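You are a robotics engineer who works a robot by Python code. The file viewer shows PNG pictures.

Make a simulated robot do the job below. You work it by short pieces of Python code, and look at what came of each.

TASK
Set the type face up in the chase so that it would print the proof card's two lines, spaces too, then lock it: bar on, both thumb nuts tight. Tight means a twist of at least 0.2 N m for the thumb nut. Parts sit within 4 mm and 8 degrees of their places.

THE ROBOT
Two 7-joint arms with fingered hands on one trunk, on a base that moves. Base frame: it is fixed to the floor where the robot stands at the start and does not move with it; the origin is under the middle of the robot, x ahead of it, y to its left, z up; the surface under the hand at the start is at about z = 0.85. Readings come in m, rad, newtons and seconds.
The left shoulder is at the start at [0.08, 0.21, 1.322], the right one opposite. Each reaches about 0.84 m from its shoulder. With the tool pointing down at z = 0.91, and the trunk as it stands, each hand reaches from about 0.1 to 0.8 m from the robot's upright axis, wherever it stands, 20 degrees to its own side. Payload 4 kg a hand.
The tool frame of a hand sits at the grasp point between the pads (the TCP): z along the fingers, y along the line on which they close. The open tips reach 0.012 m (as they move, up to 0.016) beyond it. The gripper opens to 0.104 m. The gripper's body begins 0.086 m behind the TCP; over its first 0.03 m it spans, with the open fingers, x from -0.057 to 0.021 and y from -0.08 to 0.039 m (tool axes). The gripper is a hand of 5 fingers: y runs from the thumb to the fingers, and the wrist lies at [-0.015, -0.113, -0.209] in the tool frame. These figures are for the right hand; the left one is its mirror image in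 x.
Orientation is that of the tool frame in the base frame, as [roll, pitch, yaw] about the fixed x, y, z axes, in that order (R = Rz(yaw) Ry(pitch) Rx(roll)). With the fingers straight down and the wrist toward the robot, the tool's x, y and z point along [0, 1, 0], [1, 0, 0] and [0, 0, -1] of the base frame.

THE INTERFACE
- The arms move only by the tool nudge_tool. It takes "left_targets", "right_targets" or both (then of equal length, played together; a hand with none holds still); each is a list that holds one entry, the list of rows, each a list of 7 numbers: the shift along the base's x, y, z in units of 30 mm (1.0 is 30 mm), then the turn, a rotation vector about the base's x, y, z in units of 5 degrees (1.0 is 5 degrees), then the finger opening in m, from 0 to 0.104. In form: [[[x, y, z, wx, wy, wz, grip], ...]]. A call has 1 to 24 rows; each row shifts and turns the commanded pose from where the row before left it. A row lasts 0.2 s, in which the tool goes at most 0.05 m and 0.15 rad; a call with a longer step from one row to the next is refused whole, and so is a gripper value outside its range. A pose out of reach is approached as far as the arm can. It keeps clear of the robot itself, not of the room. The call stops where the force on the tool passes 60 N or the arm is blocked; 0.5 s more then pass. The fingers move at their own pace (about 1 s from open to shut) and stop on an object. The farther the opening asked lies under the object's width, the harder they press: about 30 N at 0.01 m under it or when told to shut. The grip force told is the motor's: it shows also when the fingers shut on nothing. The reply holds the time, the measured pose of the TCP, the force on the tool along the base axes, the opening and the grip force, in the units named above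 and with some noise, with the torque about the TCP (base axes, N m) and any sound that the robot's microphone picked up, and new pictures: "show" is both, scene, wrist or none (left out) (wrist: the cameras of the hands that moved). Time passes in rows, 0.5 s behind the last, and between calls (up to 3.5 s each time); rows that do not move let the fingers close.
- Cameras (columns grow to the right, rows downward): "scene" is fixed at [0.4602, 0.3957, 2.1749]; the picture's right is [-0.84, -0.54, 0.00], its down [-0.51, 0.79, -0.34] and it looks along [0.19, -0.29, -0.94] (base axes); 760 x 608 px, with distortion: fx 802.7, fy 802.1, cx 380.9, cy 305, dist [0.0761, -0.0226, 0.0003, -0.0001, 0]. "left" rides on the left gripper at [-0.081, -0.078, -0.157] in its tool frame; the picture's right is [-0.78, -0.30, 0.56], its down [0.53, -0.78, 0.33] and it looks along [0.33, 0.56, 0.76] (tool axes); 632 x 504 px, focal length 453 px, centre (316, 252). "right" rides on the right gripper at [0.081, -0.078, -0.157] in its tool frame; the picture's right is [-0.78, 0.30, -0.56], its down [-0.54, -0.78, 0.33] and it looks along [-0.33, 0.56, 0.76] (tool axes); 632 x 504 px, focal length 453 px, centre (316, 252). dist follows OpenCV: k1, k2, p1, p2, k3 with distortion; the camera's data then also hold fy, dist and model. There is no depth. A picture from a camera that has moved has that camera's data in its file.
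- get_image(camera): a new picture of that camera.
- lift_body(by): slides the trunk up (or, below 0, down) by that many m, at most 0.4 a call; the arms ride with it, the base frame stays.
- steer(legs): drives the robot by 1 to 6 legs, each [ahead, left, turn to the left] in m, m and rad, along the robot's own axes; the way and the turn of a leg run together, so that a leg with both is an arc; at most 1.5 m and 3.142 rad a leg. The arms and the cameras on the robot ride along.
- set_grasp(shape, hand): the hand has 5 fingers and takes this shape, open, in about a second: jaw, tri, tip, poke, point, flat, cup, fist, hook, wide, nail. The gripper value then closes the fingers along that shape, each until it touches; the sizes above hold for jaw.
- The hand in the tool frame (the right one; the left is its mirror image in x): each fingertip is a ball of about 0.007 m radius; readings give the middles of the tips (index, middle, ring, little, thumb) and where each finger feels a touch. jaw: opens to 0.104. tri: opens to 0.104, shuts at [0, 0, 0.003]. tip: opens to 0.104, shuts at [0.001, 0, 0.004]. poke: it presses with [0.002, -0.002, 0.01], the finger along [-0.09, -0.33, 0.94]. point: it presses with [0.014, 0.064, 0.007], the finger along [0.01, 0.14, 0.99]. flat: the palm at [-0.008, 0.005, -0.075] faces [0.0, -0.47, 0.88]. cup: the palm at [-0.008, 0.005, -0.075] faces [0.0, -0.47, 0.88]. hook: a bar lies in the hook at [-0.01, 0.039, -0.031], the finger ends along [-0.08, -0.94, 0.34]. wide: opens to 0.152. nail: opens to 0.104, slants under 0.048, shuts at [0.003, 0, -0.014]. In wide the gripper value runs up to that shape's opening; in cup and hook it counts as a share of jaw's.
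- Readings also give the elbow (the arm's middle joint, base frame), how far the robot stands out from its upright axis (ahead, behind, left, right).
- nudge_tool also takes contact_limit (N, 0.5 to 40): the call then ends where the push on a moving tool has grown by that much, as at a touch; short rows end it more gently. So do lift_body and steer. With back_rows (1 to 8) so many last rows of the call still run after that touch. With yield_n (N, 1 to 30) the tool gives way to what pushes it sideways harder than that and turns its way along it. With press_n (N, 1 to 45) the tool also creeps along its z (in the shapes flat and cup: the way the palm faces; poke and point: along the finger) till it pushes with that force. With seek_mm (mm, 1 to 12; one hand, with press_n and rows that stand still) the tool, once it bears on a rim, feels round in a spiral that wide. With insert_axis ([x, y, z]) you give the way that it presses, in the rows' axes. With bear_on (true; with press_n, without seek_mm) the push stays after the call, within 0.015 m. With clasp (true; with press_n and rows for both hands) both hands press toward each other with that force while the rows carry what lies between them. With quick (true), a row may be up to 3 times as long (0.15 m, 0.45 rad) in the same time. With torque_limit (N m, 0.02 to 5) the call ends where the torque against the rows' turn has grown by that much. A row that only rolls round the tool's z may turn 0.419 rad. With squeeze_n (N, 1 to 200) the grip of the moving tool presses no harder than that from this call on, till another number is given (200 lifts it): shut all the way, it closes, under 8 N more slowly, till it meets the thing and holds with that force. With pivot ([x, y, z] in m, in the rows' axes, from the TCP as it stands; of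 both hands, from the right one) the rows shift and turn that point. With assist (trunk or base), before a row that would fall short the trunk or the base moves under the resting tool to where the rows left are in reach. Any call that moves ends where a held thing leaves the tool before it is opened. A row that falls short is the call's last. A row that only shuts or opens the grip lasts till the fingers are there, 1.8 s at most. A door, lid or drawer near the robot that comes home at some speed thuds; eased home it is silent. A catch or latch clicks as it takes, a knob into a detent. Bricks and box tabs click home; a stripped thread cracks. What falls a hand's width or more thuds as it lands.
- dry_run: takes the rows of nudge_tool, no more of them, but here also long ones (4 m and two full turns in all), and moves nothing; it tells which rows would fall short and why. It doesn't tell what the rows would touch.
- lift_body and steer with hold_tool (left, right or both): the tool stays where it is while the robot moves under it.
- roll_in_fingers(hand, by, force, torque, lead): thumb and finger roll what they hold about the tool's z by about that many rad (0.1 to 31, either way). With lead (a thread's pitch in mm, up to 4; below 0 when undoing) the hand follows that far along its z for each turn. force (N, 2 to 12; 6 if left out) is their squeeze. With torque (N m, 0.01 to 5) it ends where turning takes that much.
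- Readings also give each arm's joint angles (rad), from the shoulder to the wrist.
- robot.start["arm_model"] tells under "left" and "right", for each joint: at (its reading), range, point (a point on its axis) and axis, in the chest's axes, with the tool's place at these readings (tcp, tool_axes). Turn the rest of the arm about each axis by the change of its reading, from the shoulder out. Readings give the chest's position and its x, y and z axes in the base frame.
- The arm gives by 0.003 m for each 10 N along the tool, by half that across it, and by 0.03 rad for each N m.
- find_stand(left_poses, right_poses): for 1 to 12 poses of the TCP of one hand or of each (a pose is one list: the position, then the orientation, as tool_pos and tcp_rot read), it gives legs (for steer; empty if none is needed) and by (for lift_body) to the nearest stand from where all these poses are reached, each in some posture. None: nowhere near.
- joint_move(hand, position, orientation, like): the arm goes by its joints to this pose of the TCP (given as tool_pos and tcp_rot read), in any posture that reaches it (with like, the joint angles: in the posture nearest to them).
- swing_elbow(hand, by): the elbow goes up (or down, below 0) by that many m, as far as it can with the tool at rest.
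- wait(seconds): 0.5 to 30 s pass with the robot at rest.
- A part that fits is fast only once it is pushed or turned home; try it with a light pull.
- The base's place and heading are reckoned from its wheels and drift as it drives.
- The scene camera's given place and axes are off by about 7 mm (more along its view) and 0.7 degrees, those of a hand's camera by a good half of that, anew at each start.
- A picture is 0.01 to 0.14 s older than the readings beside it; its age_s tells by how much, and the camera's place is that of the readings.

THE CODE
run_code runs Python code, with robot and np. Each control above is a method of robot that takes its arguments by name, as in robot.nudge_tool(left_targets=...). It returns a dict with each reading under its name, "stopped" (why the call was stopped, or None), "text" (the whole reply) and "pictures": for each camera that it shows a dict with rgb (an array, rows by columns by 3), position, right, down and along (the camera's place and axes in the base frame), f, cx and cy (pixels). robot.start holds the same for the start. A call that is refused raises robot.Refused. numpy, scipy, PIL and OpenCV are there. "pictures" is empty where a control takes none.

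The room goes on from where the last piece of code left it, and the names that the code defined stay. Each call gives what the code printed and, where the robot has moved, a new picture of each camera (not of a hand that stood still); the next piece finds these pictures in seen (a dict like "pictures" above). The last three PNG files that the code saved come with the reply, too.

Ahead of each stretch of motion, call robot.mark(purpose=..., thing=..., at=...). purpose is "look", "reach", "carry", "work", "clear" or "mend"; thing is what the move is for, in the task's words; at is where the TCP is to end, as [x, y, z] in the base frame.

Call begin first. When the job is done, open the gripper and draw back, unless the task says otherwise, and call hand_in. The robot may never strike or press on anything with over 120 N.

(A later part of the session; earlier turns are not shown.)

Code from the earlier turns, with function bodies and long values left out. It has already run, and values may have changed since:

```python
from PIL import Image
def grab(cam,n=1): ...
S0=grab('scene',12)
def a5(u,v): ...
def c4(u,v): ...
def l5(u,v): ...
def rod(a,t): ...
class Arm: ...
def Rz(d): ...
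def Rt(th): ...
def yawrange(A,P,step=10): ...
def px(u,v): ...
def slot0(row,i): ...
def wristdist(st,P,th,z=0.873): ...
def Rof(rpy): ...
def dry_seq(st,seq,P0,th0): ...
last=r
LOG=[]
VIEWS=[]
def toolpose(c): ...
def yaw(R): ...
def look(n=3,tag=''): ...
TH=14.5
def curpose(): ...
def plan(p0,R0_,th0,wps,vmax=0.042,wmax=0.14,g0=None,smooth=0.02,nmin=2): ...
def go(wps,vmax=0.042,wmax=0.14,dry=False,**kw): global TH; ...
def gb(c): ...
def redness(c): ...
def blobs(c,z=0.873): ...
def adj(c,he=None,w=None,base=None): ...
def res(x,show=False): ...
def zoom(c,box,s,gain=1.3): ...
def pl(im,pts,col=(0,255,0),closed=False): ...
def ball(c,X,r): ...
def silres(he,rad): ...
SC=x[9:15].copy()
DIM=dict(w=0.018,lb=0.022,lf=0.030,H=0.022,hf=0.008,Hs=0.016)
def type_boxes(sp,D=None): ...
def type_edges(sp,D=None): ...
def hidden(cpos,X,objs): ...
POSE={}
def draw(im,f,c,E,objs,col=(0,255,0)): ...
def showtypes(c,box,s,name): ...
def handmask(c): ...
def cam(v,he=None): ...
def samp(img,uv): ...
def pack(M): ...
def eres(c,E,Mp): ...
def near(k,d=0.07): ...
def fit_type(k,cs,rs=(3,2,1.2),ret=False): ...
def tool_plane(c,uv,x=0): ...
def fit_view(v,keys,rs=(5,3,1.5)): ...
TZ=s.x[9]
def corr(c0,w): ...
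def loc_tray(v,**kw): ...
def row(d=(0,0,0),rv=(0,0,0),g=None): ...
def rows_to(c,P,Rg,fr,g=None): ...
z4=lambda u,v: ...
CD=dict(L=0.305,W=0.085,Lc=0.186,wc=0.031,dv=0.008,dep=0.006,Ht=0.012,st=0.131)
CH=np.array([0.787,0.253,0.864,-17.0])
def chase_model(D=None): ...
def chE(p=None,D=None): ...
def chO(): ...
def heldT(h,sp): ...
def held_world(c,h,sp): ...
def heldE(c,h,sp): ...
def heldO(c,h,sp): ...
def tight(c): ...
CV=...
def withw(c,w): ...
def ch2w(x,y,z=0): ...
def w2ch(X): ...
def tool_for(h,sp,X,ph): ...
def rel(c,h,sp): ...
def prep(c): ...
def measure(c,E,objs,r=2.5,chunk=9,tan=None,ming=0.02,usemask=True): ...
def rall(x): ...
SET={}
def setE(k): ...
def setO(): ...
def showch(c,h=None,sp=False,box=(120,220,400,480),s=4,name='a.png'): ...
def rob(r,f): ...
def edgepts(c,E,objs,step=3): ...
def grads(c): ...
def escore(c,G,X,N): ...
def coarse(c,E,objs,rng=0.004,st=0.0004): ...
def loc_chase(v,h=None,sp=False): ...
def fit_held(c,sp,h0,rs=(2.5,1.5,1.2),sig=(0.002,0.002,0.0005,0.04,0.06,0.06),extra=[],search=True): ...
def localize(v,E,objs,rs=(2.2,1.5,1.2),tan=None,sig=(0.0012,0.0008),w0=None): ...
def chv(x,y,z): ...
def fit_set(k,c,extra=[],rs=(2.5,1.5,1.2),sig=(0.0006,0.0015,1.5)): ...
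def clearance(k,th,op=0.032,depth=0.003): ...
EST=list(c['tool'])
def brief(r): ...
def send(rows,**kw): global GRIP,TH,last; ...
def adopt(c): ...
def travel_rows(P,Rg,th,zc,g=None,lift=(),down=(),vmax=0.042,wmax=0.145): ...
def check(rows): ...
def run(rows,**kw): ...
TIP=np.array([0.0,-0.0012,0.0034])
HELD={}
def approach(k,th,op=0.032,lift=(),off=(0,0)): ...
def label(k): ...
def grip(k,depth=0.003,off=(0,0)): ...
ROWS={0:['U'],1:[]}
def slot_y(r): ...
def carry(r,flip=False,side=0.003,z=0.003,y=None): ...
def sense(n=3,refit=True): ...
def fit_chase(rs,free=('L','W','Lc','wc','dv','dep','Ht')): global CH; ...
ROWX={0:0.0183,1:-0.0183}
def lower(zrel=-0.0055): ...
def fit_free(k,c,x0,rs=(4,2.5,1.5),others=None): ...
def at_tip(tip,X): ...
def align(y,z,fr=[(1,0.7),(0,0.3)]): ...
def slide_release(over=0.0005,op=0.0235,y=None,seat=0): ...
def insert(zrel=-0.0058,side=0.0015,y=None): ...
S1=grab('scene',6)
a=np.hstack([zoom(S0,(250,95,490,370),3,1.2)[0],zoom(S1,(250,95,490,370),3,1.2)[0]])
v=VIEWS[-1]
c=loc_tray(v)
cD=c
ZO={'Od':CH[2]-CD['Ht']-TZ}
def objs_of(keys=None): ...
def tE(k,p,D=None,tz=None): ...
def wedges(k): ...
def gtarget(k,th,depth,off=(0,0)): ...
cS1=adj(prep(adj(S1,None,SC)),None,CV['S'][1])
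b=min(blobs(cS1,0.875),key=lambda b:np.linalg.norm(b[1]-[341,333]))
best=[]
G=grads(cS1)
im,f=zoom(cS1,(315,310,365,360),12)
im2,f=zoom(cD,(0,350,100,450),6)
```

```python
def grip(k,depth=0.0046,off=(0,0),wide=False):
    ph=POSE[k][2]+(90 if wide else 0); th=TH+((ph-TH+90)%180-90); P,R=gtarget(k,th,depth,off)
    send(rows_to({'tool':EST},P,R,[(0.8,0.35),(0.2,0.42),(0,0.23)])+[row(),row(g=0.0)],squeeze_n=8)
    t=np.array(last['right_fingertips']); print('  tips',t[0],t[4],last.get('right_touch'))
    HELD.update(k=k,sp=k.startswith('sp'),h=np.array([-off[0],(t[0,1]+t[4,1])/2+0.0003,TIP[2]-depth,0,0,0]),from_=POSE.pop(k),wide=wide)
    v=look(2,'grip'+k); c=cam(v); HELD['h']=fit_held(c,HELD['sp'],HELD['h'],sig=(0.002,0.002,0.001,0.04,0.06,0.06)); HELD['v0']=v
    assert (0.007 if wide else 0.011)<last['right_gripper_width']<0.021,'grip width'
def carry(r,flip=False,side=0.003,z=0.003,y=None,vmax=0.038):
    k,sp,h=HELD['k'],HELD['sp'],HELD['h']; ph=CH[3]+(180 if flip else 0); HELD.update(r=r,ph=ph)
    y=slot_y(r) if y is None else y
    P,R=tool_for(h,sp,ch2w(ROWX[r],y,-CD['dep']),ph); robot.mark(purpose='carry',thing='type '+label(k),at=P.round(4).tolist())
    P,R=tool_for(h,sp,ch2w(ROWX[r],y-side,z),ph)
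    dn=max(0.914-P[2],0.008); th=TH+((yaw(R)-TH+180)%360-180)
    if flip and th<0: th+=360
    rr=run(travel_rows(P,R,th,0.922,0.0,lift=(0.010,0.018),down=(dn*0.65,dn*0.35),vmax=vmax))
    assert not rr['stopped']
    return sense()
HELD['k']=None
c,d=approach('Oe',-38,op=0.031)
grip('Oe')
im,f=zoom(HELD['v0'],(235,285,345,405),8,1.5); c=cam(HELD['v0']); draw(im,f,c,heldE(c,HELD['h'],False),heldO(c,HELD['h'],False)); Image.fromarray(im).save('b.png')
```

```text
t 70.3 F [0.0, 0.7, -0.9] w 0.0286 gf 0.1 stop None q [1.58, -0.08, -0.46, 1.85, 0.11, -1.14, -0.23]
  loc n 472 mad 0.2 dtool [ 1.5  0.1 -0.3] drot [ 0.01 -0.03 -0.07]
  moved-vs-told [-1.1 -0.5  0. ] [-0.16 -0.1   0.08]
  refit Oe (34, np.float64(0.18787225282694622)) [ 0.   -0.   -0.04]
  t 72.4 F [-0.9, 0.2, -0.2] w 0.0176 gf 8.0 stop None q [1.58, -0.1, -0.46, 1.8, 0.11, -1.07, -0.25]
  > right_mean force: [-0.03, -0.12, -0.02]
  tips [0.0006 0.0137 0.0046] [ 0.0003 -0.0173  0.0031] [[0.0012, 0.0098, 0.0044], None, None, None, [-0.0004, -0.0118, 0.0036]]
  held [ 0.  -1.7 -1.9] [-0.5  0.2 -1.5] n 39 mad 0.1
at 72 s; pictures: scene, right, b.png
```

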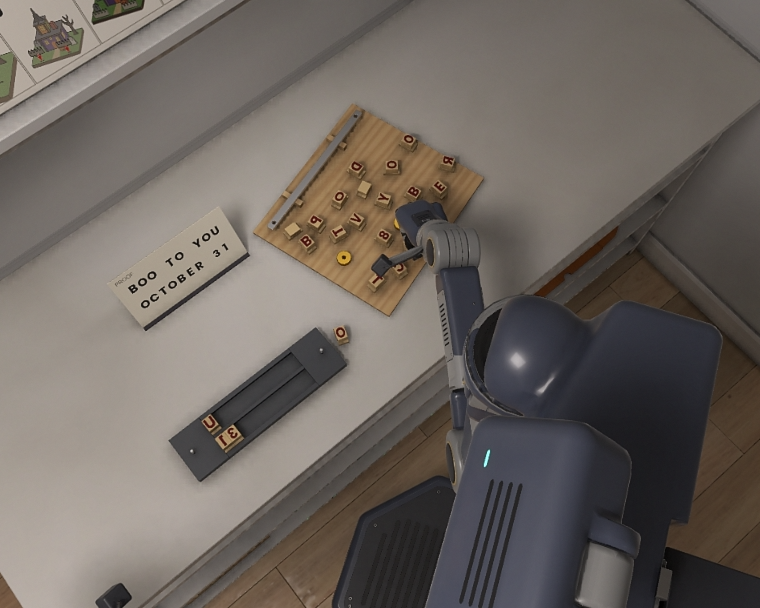

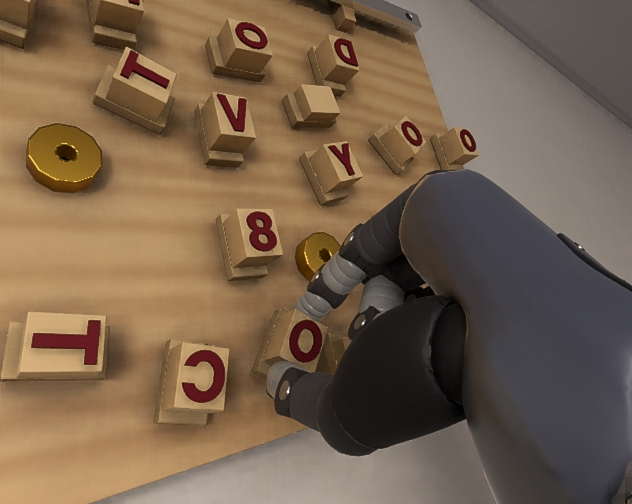

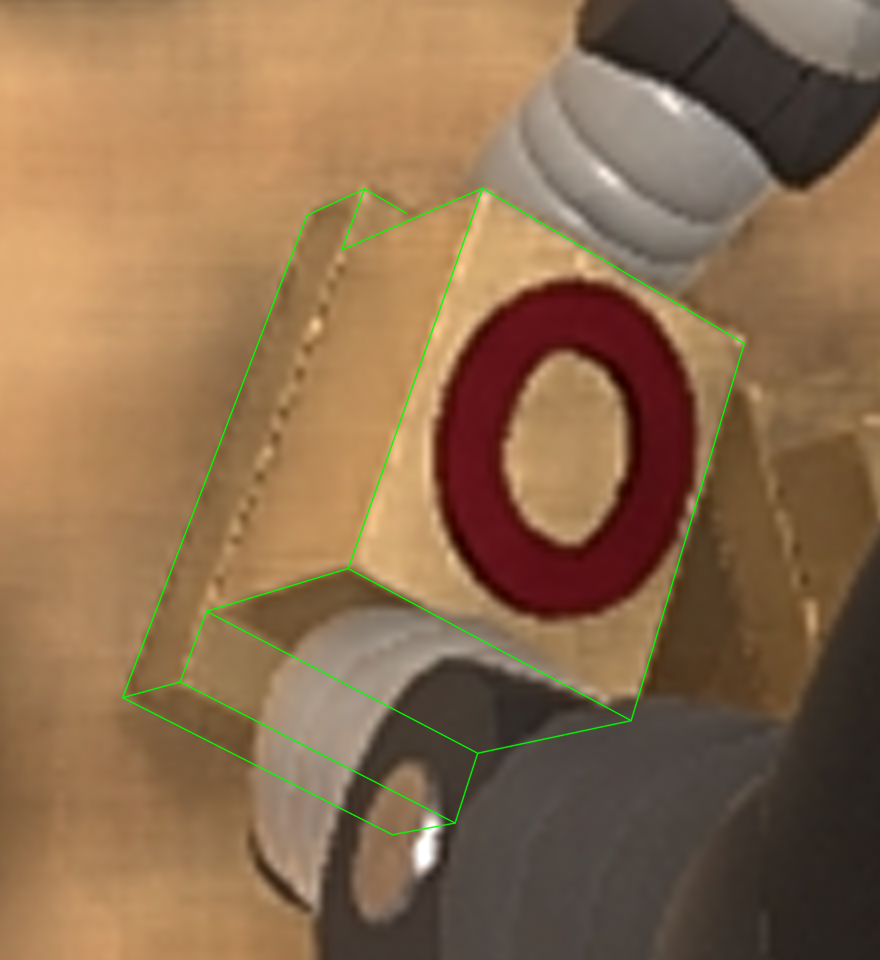

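```python
def slide_release(over=0.0005,op=0.0235,y=None,seat=0,away=0.0):
    k,r=HELD['k'],HELD['r']; y=slot_y(r) if y is None else y
    Rb,tb=heldT(HELD['h'],HELD['sp']); X=w2ch(EST[0]+EST[1]@tb); dy=(y+over-X[1])*1000
    fr=[0.7,0.3] if abs(dy)<8 else [0.15,0.25,0.25,0.2,0.1,0.05]
    rows=[row(chv(0,dy*f,0)) for f in fr]; rows[-1]=row(chv(0,dy*fr[-1],-seat*1000))
    send(rows+[row(chv(away*1000*(1 if r==0 else -1),0,0)),row(g=op)])
    robot.mark(purpose='clear',thing='type '+label(k),at=(EST[0]+[0,0,0.026]).round(4).tolist())
    send([row(chv(0,0,8)),row(chv(0,0,18))])
    SET[k]=np.array([ROWX[r],y,0.0]); ROWS[r].append(k); HELD['k']=None
    v=look(2,'after'+k); c=loc_chase(v); adopt(c)
    for j in ROWS[r][-3:][::-1]+ROWS[1-r][-2:]: fit_set(j,c)
    return c
c=carry(0); showch(c,HELD['h'],name='b.png')
ok=insert(-0.004)
c=sense(2,False); showch(c,HELD['h'],box=(120,250,400,504))
```

```text
t 76.6 F [-0.5, -0.5, 0.1] w 0.0173 gf 8.1 stop None q [0.54, 0.38, -1.23, 1.58, -0.25, -1.52, 1.28]
  loc n 217 mad 0.13 dtool [-0.4  0.3  0.4] drot [-0.   -0.    0.01]
  moved-vs-told [ 0.9  0.2 -0.9] [ 0.17 -0.06  0.2 ]
  held [ 0.7  0.6 -2. ] [ 0.   0.3 -0.8] n 26 mad 0.1
  set U [18.66 82.23  0.87] n 43 mad 0.11
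  set 1 [-18.15  82.29   0.18] n 50 mad 0.13
  set 3 [-18.08  64.02   0.32] n 48 mad 0.15
  foot in chase mm [21.18 62.36  2.26] rot [ 0.3  0.5 -0.4]
  t 77.4 F [0.0, 0.0, 0.9] w 0.0173 gf 7.5 stop None q [0.53, 0.38, -1.24, 1.58, -0.27, -1.53, 1.28]
  loc n 223 mad 0.12 dtool [0.9 0.8 1.2] drot [-0.01  0.01  0.07]
  moved-vs-told [-0.7  0.3  0.7] [-0.28 -0.05  0.03]
  held [ 0.7  0.6 -2.1] [ 0.   0.3 -0.8] n 26 mad 0.11
  foot in chase mm [17.74 62.71  2.18] rot [-0.2 -0.1 -0. ]
  t 78.7 F [0.8, -0.8, 0.4] w 0.0173 gf 7.9 stop None q [0.54, 0.37, -1.24, 1.57, -0.27, -1.5, 1.28]
  loc n 223 mad 0.11 dtool [-0.4  1.3 -0.8] drot [0.   0.02 0.04]
  moved-vs-told [ 0.1 -0.2  0.5] [ 0.1   0.31 -0.02]
  held [ 1.   0.6 -2.4] [ 0.1  0.8 -1.1] n 22 mad 0.1
  foot in chase mm [18.55 63.1  -3.19] rot [0.5 0.4 0.3]
at 79 s; pictures: scene, right, b.png, a.png
```

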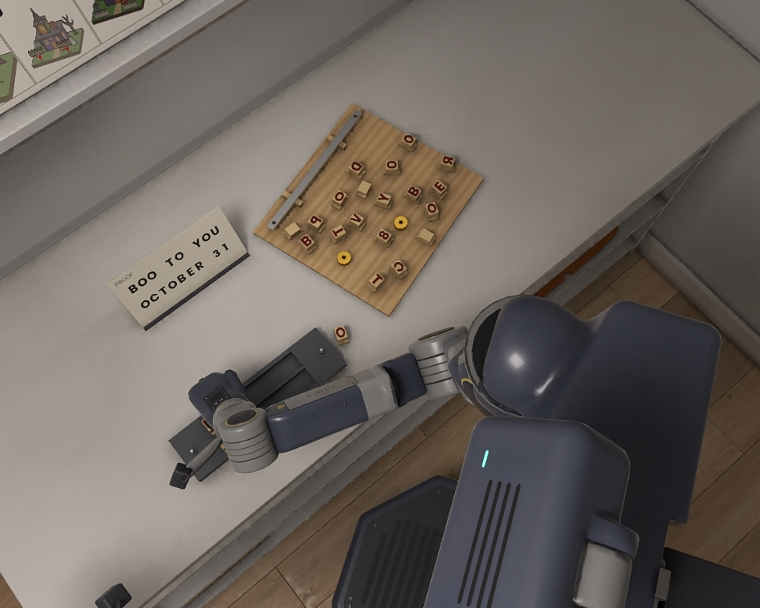

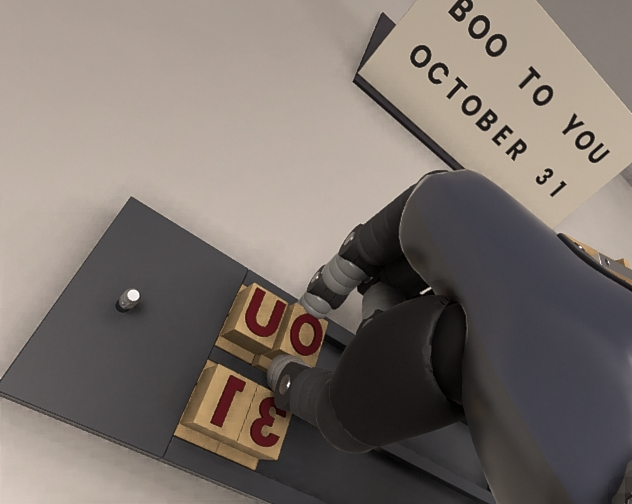

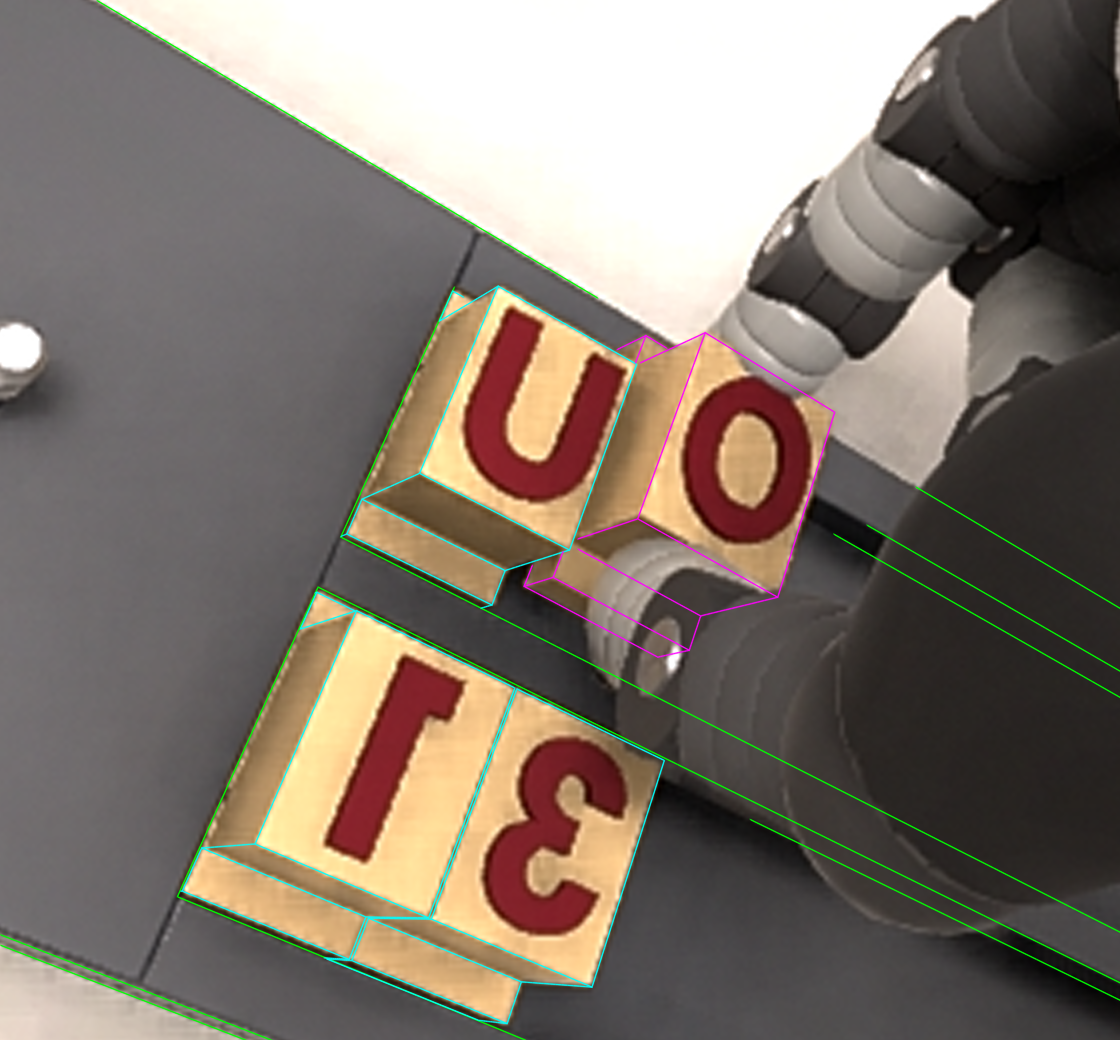

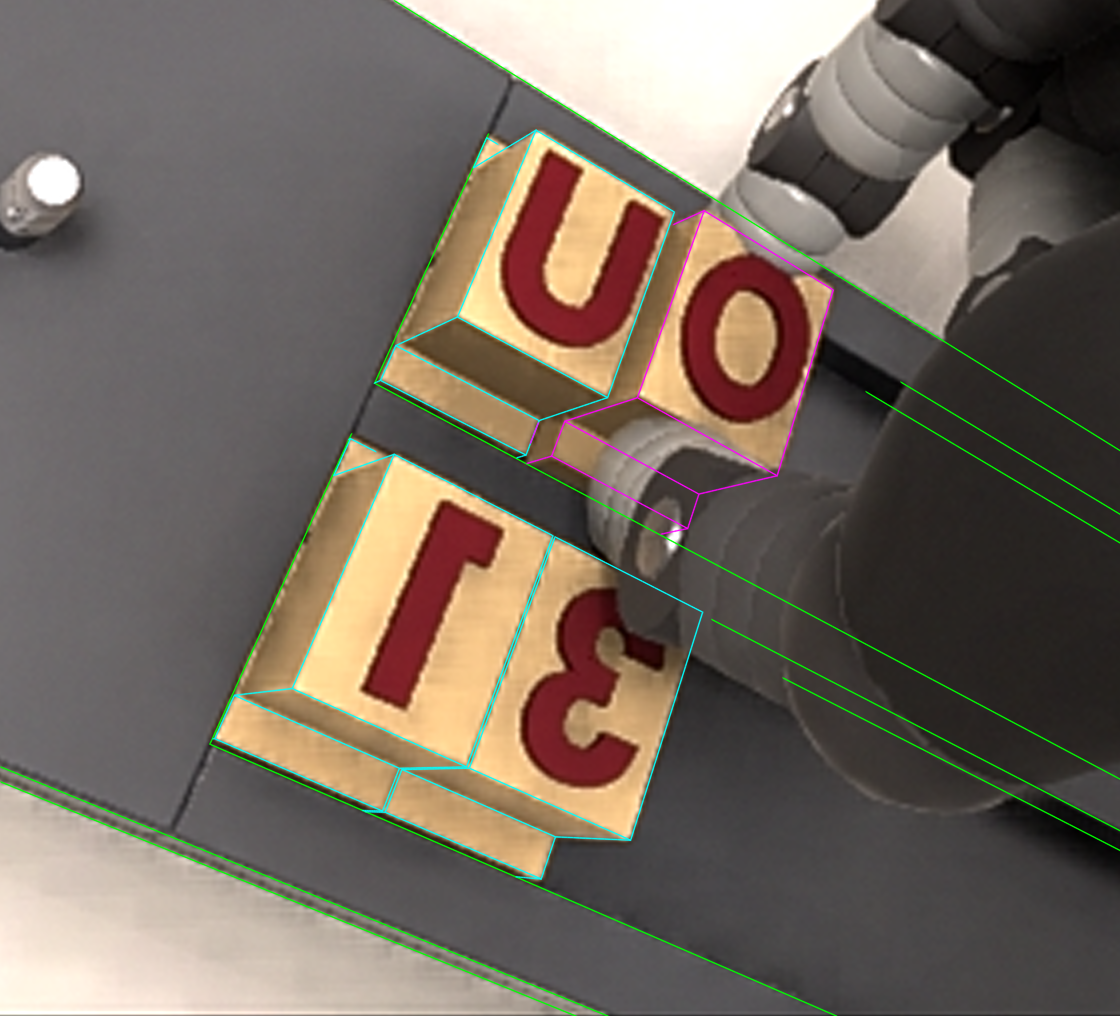

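```python
for rows,kw,t in LOG[-4:]:
    print([l for l in t.split('\n') if l.startswith(('right_fingertips','right_touch','right_gripper'))])
ims=[zoom(v,(250,270,350,410),5,1.5)[0] for v in (HELD['v0'],VIEWS[-3],VIEWS[-1])]
Image.fromarray(np.hstack(ims)).save('a.png')
```

```text
['right_gripper_width: 0.0176', 'right_gripper_force: 8.0', 'right_fingertips: [[0.0006, 0.0137, 0.0046], [-0.0081, -0.0034, -0.0525], [-0.0252, -0.0076, -0.0602], [-0.0365, -0.0064, -0.0665], [0.0003, -0.0173, 0.0031]]', 'right_touch: [[0.0012, 0.0098, 0.0044], -, -, -, [-0.0004, -0.0118, 0.0036]]']
['right_gripper_width: 0.0173', 'right_gripper_force: 8.1', 'right_fingertips: [[0.0006, 0.0131, 0.003], [-0.008, -0.0017, -0.0588], [-0.0253, -0.0041, -0.065], [-0.0364, -0.0058, -0.0704], [0.0009, -0.0145, 0.0026]]', 'right_touch: [[0.0012, 0.0113, 0.0033], -, -, -, [0.0011, -0.0095, 0.0035]]']
['right_gripper_width: 0.0173', 'right_gripper_force: 7.5', 'right_fingertips: [[0.0006, 0.0131, 0.003], [-0.008, -0.0017, -0.0588], [-0.0253, -0.0041, -0.065], [-0.0364, -0.0058, -0.0704], [0.0009, -0.0145, 0.0026]]', 'right_touch: [[0.0011, 0.0117, 0.0027], -, -, -, [0.0013, -0.0098, 0.0029]]']
['right_gripper_width: 0.0173', 'right_gripper_force: 7.9', 'right_fingertips: [[0.0006, 0.0131, 0.003], [-0.008, -0.0017, -0.0588], [-0.0253, -0.0041, -0.065], [-0.0364, -0.0058, -0.0704], [0.0009, -0.0145, 0.0026]]', 'right_touch: [[0.0014, 0.0115, 0.0021], -, -, -, [0.0008, -0.0098, 0.0028]]']
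at 79 s; pictures: a.png
```

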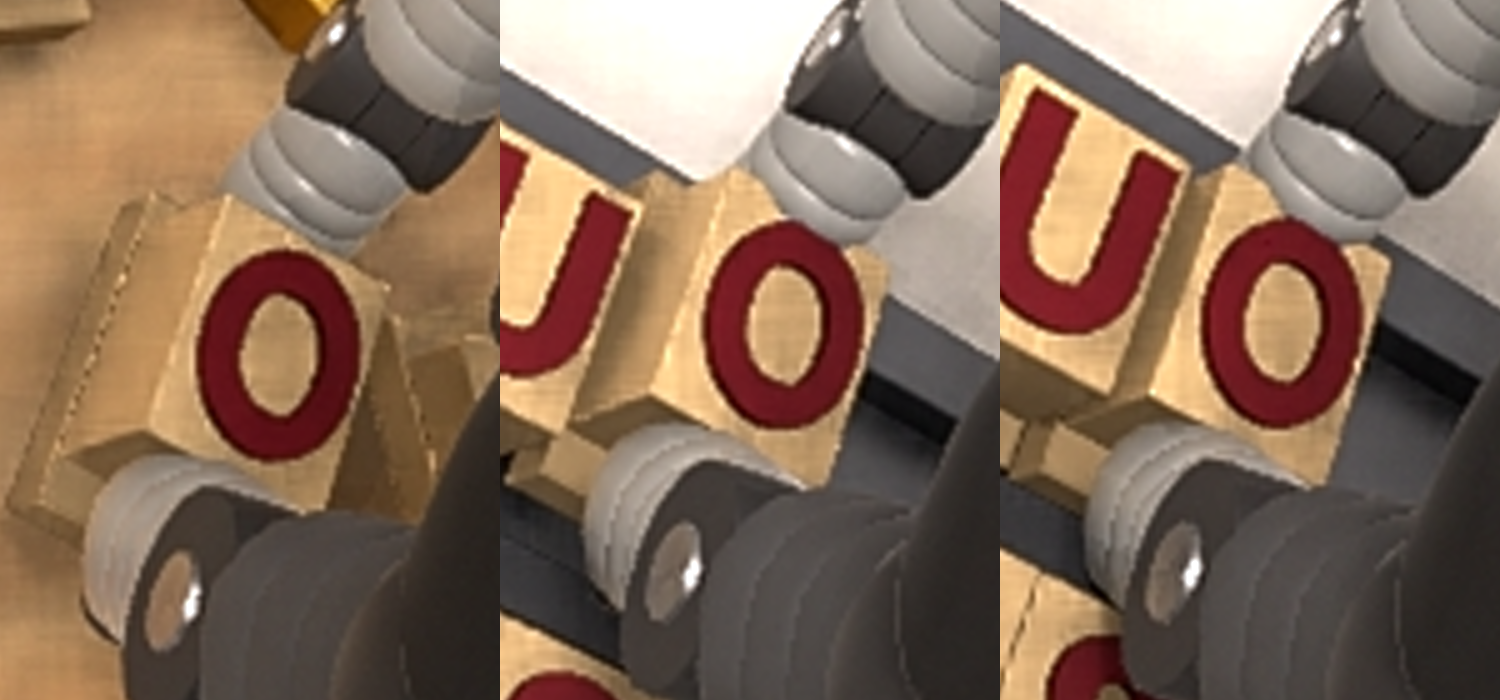

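```python
def slide_release(over=0.0005,op=0.0235,y=None,seat=0,away=0.0):
    k,r=HELD['k'],HELD['r']; y=slot_y(r) if y is None else y
    Rb,tb=heldT(HELD['h'],HELD['sp']); X=w2ch(EST[0]+EST[1]@tb); dy=(y+over-X[1])*1000
    fr=[0.7,0.3] if abs(dy)<8 else [0.15,0.25,0.25,0.2,0.1,0.05]
    rows=[row(chv(0,dy*f,0)) for f in fr]; rows[-1]=row(chv(0,dy*fr[-1],-seat*1000))
    ctr=EST[1][:,1]*(HELD['h'][1]+0.0004)     # centre the open fingers on the sort
    send(rows+[row(ctr+chv(away*1000*(1 if r==0 else -1),0,0)),row(g=op)])
    t=last['right_fingertips']; print('  open tips',t[0],t[4],last.get('right_touch'))
    robot.mark(purpose='clear',thing='type '+label(k),at=(EST[0]+[0,0,0.026]).round(4).tolist())
    send([row(chv(0,0,8)),row(chv(0,0,18))])
    SET[k]=np.array([ROWX[r],y,0.0]); ROWS[r].append(k); HELD['k']=None
    v=look(2,'after'+k); c=loc_chase(v); adopt(c)
    for j in ROWS[r][-3:][::-1]+ROWS[1-r][-2:]: fit_set(j,c)
    return c
c=slide_release(seat=0.0007,away=0.0003); showch(c,box=(120,250,400,504))
```

```text
t 80.3 F [1.7, 0.3, 0.6] w 0.0237 gf 0.0 stop None q [0.52, 0.38, -1.23, 1.56, -0.26, -1.5, 1.28]
  open tips [0.0007, 0.0171, 0.0039] [0.0008, -0.0166, 0.0019] [None, None, None, None, [0.0002, -0.0252, 0.0018]]
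  t 81.4 F [-0.1, 1.0, -0.3] w 0.0247 gf 0.0 stop None q [0.52, 0.41, -1.23, 1.63, -0.23, -1.58, 1.26]
  loc n 268 mad 0.14 dtool [ 0.   1.  -1.1] drot [ 0.02 -0.01 -0.01]
  moved-vs-told [-0.8 -0.3  0.1] [0.02 0.09 0.  ]
  set Oe [18.38 64.41 -0.26] n 29 mad 0.18
  set U [18.59 82.29  0.49] n 38 mad 0.11
  set 1 [-18.12  82.44   0.15] n 47 mad 0.11
  set 3 [-17.54  64.26   2.04] n 29 mad 0.23
at 81 s; pictures: scene, right, a.png
```

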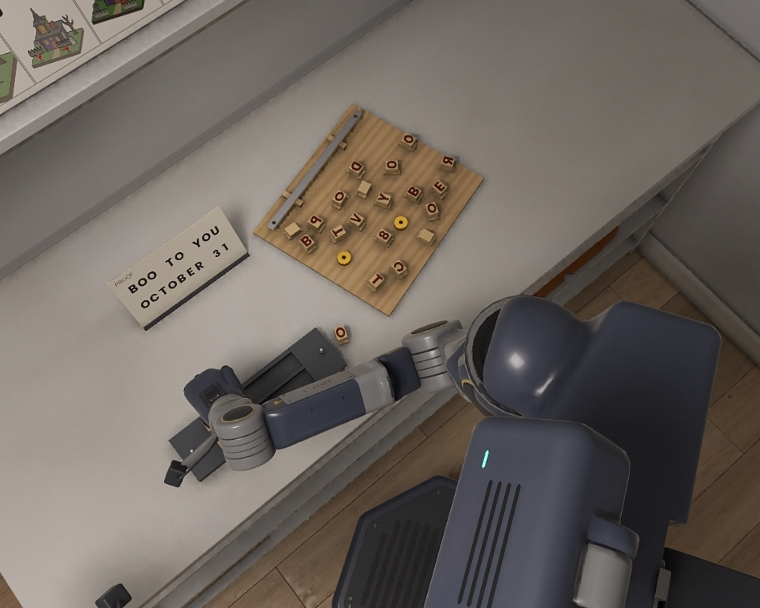

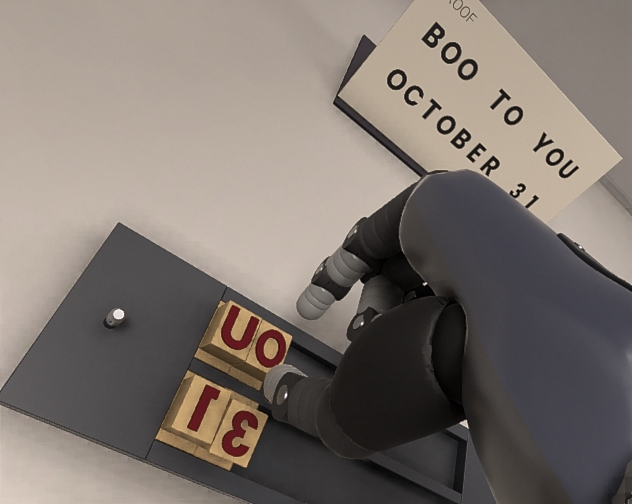

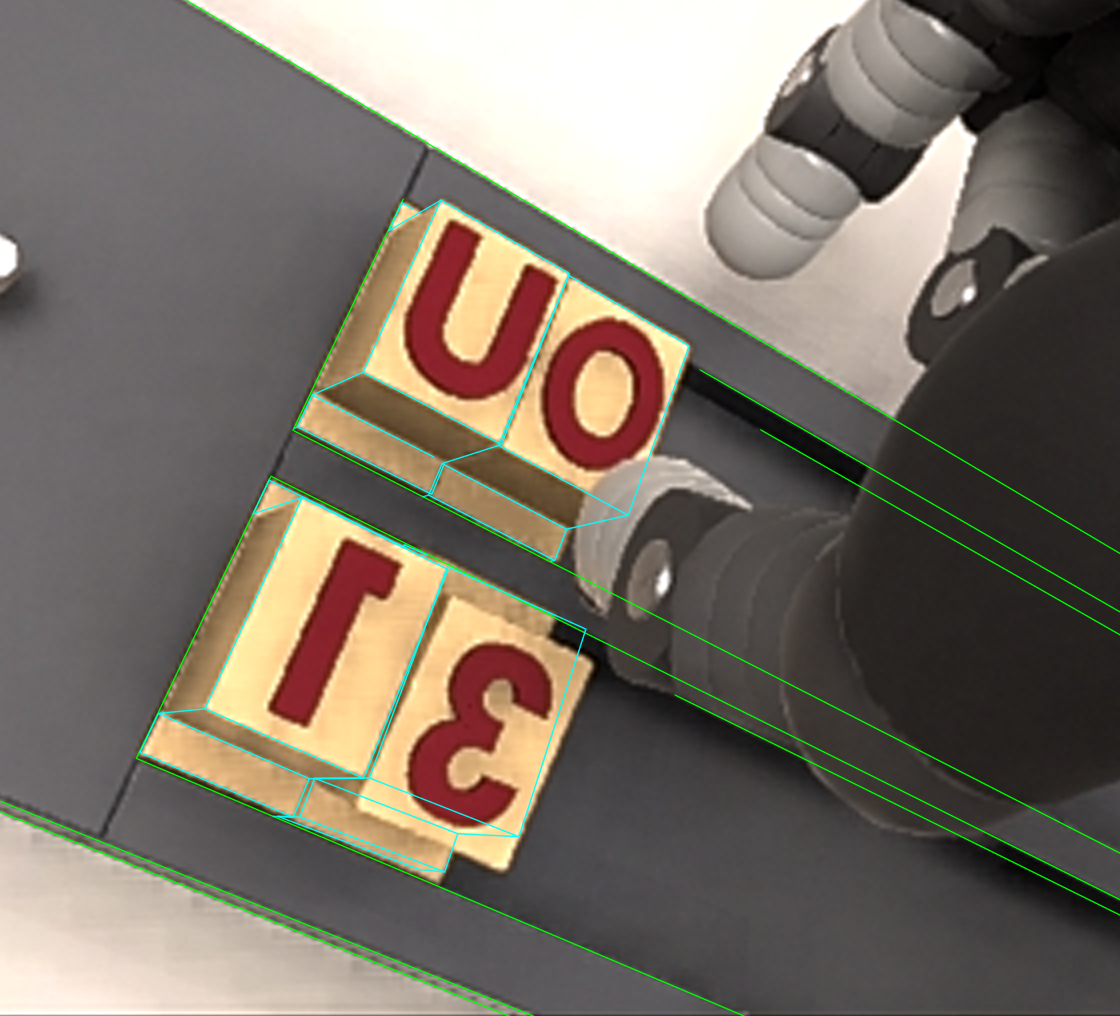

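```python
SET['3']=np.array([-0.0183,0.0642,0]); a=np.radians(-10)
x,E,ob=fit_free('3',c,np.array([-0.0178,0.0642,-0.004,0,a,0]))
thumb=np.array([0.0003,-0.0185,0.0028])
P1=at_tip(thumb,ch2w(-0.0135,0.0642,0.033)); P2=at_tip(thumb,ch2w(-0.0105,0.0642,0.0238))
robot.mark(purpose='mend',thing='type 3',at=P2.round(4).tolist())
d=P1-EST[0]; d2=P2-P1; VERB=True
send([row(d*[0.6,0.6,0.3]),row(d*[0.4,0.4,0.7]),row(d2*[0.2,0.2,0.35]),row(d2*[0.4,0.4,0.35]),row(d2*[0.4,0.4,0.3])],contact_limit=4)
VERB=False
v=look(3,'press3'); c=loc_chase(v); adopt(c); showch(c,box=(150,250,400,504))
```

```text
3 [-17.5  64.   -4.5] [-1.2 -9.3  0.1] 40 0.12522345205519905
  t 83.3 F [0.4, 0.0, 0.6] w 0.0247 gf 0.0 stop stopped in row 5 (right hand): the force on the tool changed by as much as was asked; the commanded pose now lies on the row's line, as far along as the tool got q [0.52, 0.38, -1.24, 1.61, -0.26, -1.56, 1.29]
  > right_touch: [-, -, -, -, [0.0044, -0.0234, 0.0125]]
  > stopped in row 5 (right hand): the force on the tool changed by as much as was asked; the commanded pose now lies on the row's line, as far along as the tool got
  (estimate reset) [-0.4 -0.2  3. ]
  loc n 253 mad 0.09 dtool [-0.1  1.  -0. ] drot [ 0. -0. -0.]
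  moved-vs-told [ 1.2  1.  -1.8] [0.02 0.   0.14]
at 83 s; pictures: scene, right, a.png
```

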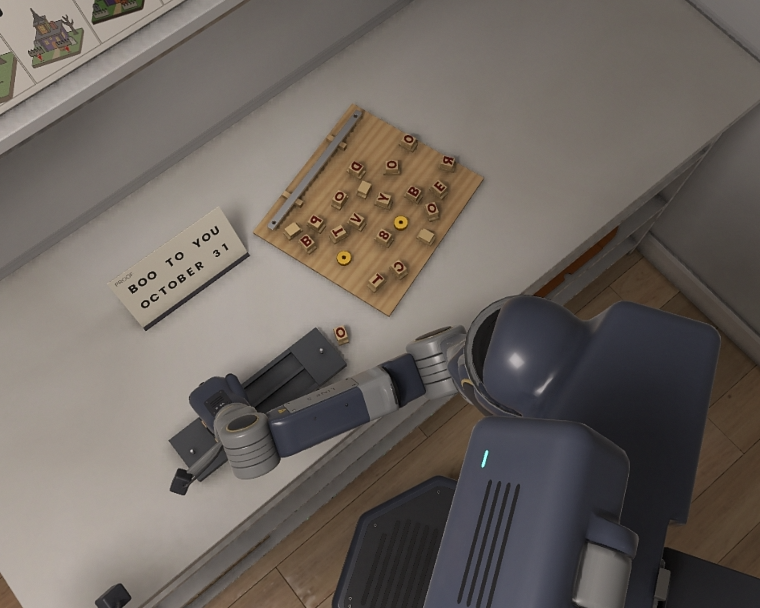

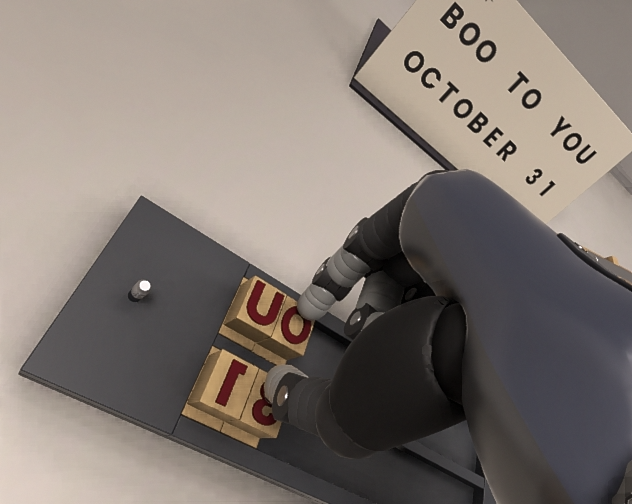

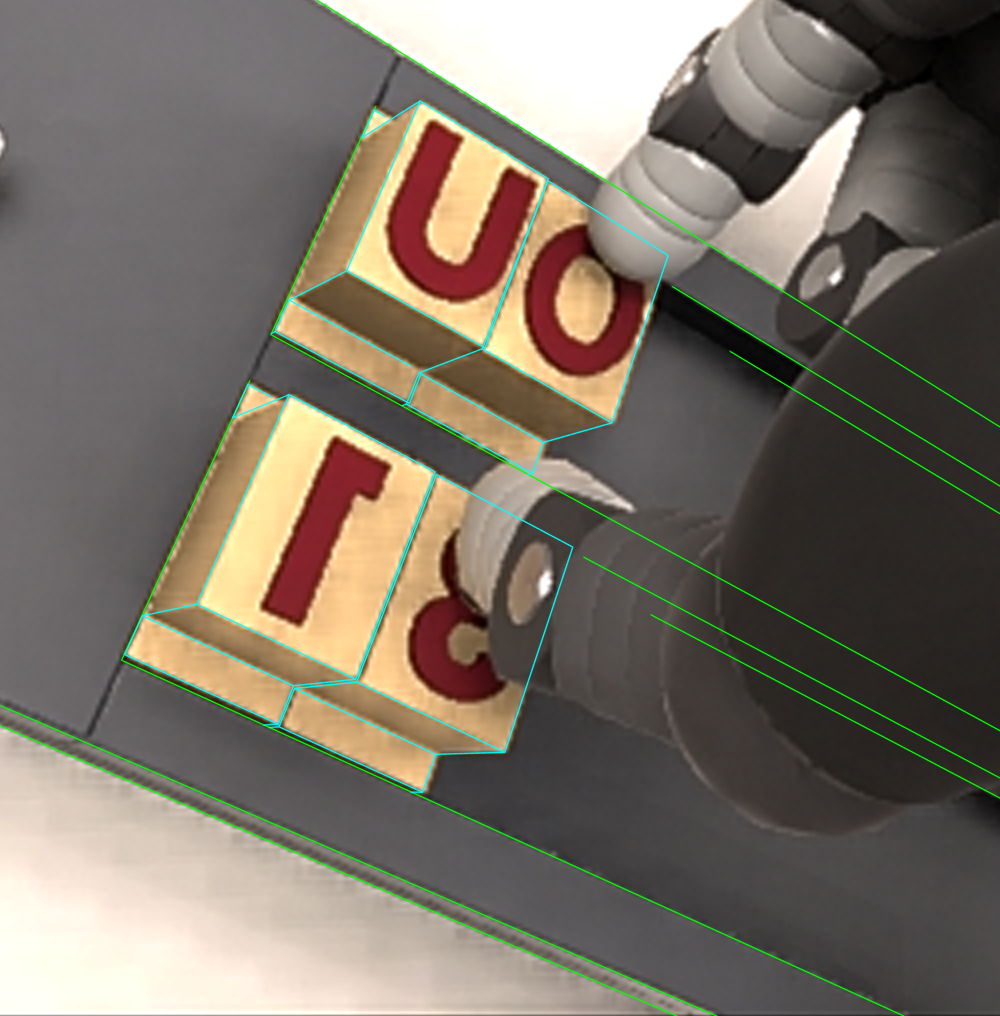

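```python
def grip(k,depth=0.0046,off=(0,0),wide=False,g=None):
    g=g or (0.014 if wide else 0.018)
    ph=POSE[k][2]+(90 if wide else 0); th=TH+((ph-TH+90)%180-90); P,R=gtarget(k,th,depth,off)
    send(rows_to({'tool':EST},P,R,[(0.8,0.35),(0.2,0.42),(0,0.23)])+[row(),row(g=g)],squeeze_n=8)
    t=np.array(last['right_fingertips']); print('  tips',t[0],t[4],last.get('right_touch'))
    HELD.update(k=k,sp=k.startswith('sp'),h=np.array([-off[0],(t[0,1]+t[4,1])/2+0.0003,TIP[2]-depth,0,0,0]),from_=POSE.pop(k),wide=wide)
    v=look(2,'grip'+k); c=cam(v); HELD['h']=fit_held(c,HELD['sp'],HELD['h'],sig=(0.002,0.002,0.0007,0.04,0.06,0.06)); HELD['v0']=v
    tc=last.get('right_touch'); assert tc and tc[0] and tc[4] and last['right_gripper_force']>2.5,'grip weak'
def carry(r,flip=False,side=0.003,z=0.003,y=None,vmax=0.038,th=None):
    k,sp,h=HELD['k'],HELD['sp'],HELD['h']; ph=CH[3]+(180 if flip else 0); HELD.update(r=r,ph=ph)
    y=slot_y(r) if y is None else y
    P,R=tool_for(h,sp,ch2w(ROWX[r],y,-CD['dep']),ph); robot.mark(purpose=HELD.pop('purpose','carry'),thing='type '+label(k),at=P.round(4).tolist())
    P,R=tool_for(h,sp,ch2w(ROWX[r],y-side,z),ph)
    dn=max(0.914-P[2],0.008); th=(yaw(R)+130)%360-130
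    rr=run(travel_rows(P,R,th,0.922,None,lift=(0.010,0.018),down=(dn*0.65,dn*0.35),vmax=vmax))
    assert not rr['stopped']
    t=last['right_fingertips']; print('  tips',t[0],t[4])
    return sense()
robot.mark(purpose='clear',thing='type 3',at=(EST[0]+[0,0,0.02]).round(4).tolist())
c,d=approach('Y',13,op=0.029,lift=(0.008,0.014))
grip('Y')
```

```text
t 87.3 F [-1.0, -0.1, 0.7] w 0.0298 gf 0.0 stop None q [1.57, 0.54, -0.62, 1.22, 0.85, -1.3, -1.0]
  loc n 354 mad 0.19 dtool [ 0.3 -0.4  0.9] drot [ 0.    0.01 -0.03]
  moved-vs-told [-0.8 -1.6 -0.4] [ 0.26  0.04 -0.07]
  refit Y (27, np.float64(0.19045056454530737)) [ 0.05  0.1  -0.04]
  t 89.3 F [0.1, 0.6, 0.4] w 0.0225 gf 8.0 stop None q [1.56, 0.52, -0.62, 1.18, 0.84, -1.25, -1.03]
  > right_mean force: [-0.12, 0.15, 0.26]
  tips [0.0002 0.0172 0.0031] [-0.0005 -0.0148  0.0011] [[0.0005, 0.0121, 0.0034], None, None, None, [0.0004, -0.0097, 0.0024]]
  held [ 0.5  0.8 -1.1] [ 0.4 -0.5 -1. ] n 40 mad 0.08
at 89 s; pictures: scene, right
```

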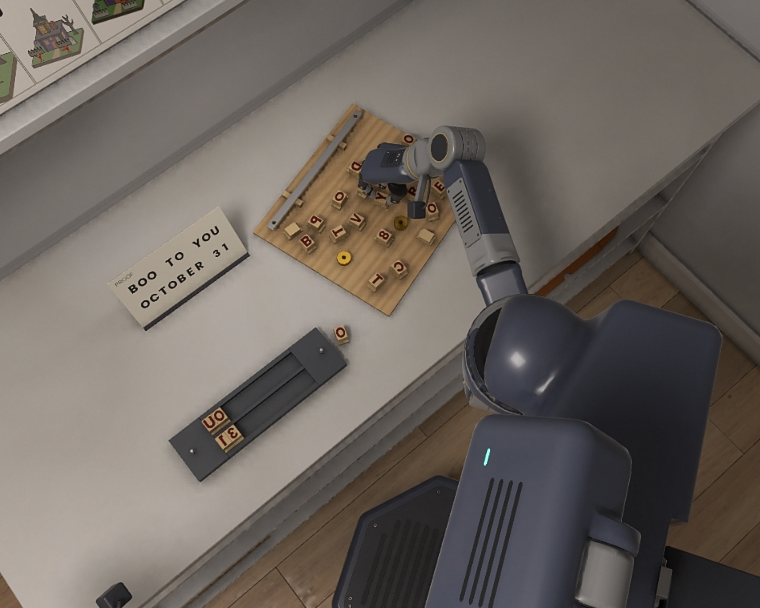

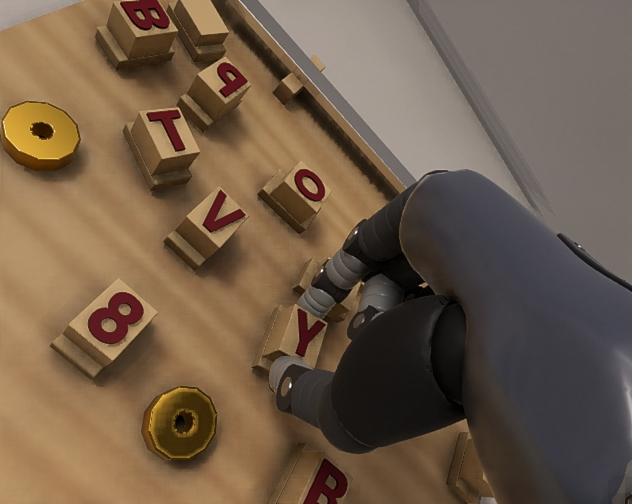

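```python
c=carry(0); showch(c,HELD['h'],name='b.png')
ok=insert(-0.0063)
c=sense(2,False)
if ok and HELD['X'][2]<-0.0045: c=slide_release(op=0.028); showch(c,box=(120,250,400,504))
else: showch(c,HELD['h'])
```

```text
t 94.1 F [-0.4, -0.2, -0.6] w 0.0203 gf 6.7 stop None q [0.68, 0.3, -1.3, 1.66, -0.32, -1.49, 1.21]
  tips [0.0, 0.0158, 0.0038] [0.0012, -0.0164, 0.003]
  loc n 276 mad 0.12 dtool [-0.1  0.2 -0.9] drot [-0.01 -0.01 -0.01]
  moved-vs-told [-0.4  0.5 -0.1] [-0.1  -0.11  0.12]
  held [ 1.   0.  -0.9] [-0.  -0.6 -0.3] n 32 mad 0.14
  set U [18.6  82.3   0.41] n 43 mad 0.21
  set Oe [18.38 64.63  0.24] n 39 mad 0.16
  set 1 [-18.15  82.42   0.08] n 49 mad 0.17
  set 3 [-18.2   64.03   0.12] n 45 mad 0.15
  foot in chase mm [17.17 44.24  2.67] rot [-0.1 -0.5 -0.6]
  t 95.4 F [-0.6, 0.1, -0.2] w 0.018 gf 2.2 stop None q [0.67, 0.3, -1.3, 1.62, -0.32, -1.46, 1.21]
  loc n 272 mad 0.11 dtool [-0.2  0.2  0.3] drot [ 0.01  0.01 -0.02]
  moved-vs-told [0.5 0.1 0.2] [-0.59 -0.03 -0.05]
  held [ 1.2 -0.3 -0.7] [ 1.3  0.3 -1. ] n 24 mad 0.11
  foot in chase mm [18.3  45.76 -6.27] rot [0.3 1.1 0.6]
  t 97.3 F [0.7, 0.3, -0.4] w 0.0269 gf 0.1 stop None q [0.67, 0.3, -1.3, 1.62, -0.32, -1.46, 1.21]
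  open tips [0.0001, 0.0212, 0.0039] [0.0003, -0.0229, 0.0036] None
  t 98.2 F [-1.1, 0.1, 0.0] w 0.0269 gf 0.0 stop None q [0.64, 0.33, -1.26, 1.69, -0.29, -1.55, 1.18]
  loc n 309 mad 0.11 dtool [ 1.   0.9 -0.2] drot [0.01 0.   0.  ]
  moved-vs-told [-0.7 -1.2  0.4] [-0.01  0.05 -0.05]
  set Y [18.81 46.37  0.53] n 31 mad 0.12
  set Oe [18.38 64.46  0.3 ] n 37 mad 0.19
  set U [18.58 82.38  0.54] n 38 mad 0.19
  set 1 [-18.15  82.43   0.07] n 47 mad 0.16
  set 3 [-18.21  64.01   0.23] n 41 mad 0.15
at 98 s; pictures: scene, right, b.png, a.png
```

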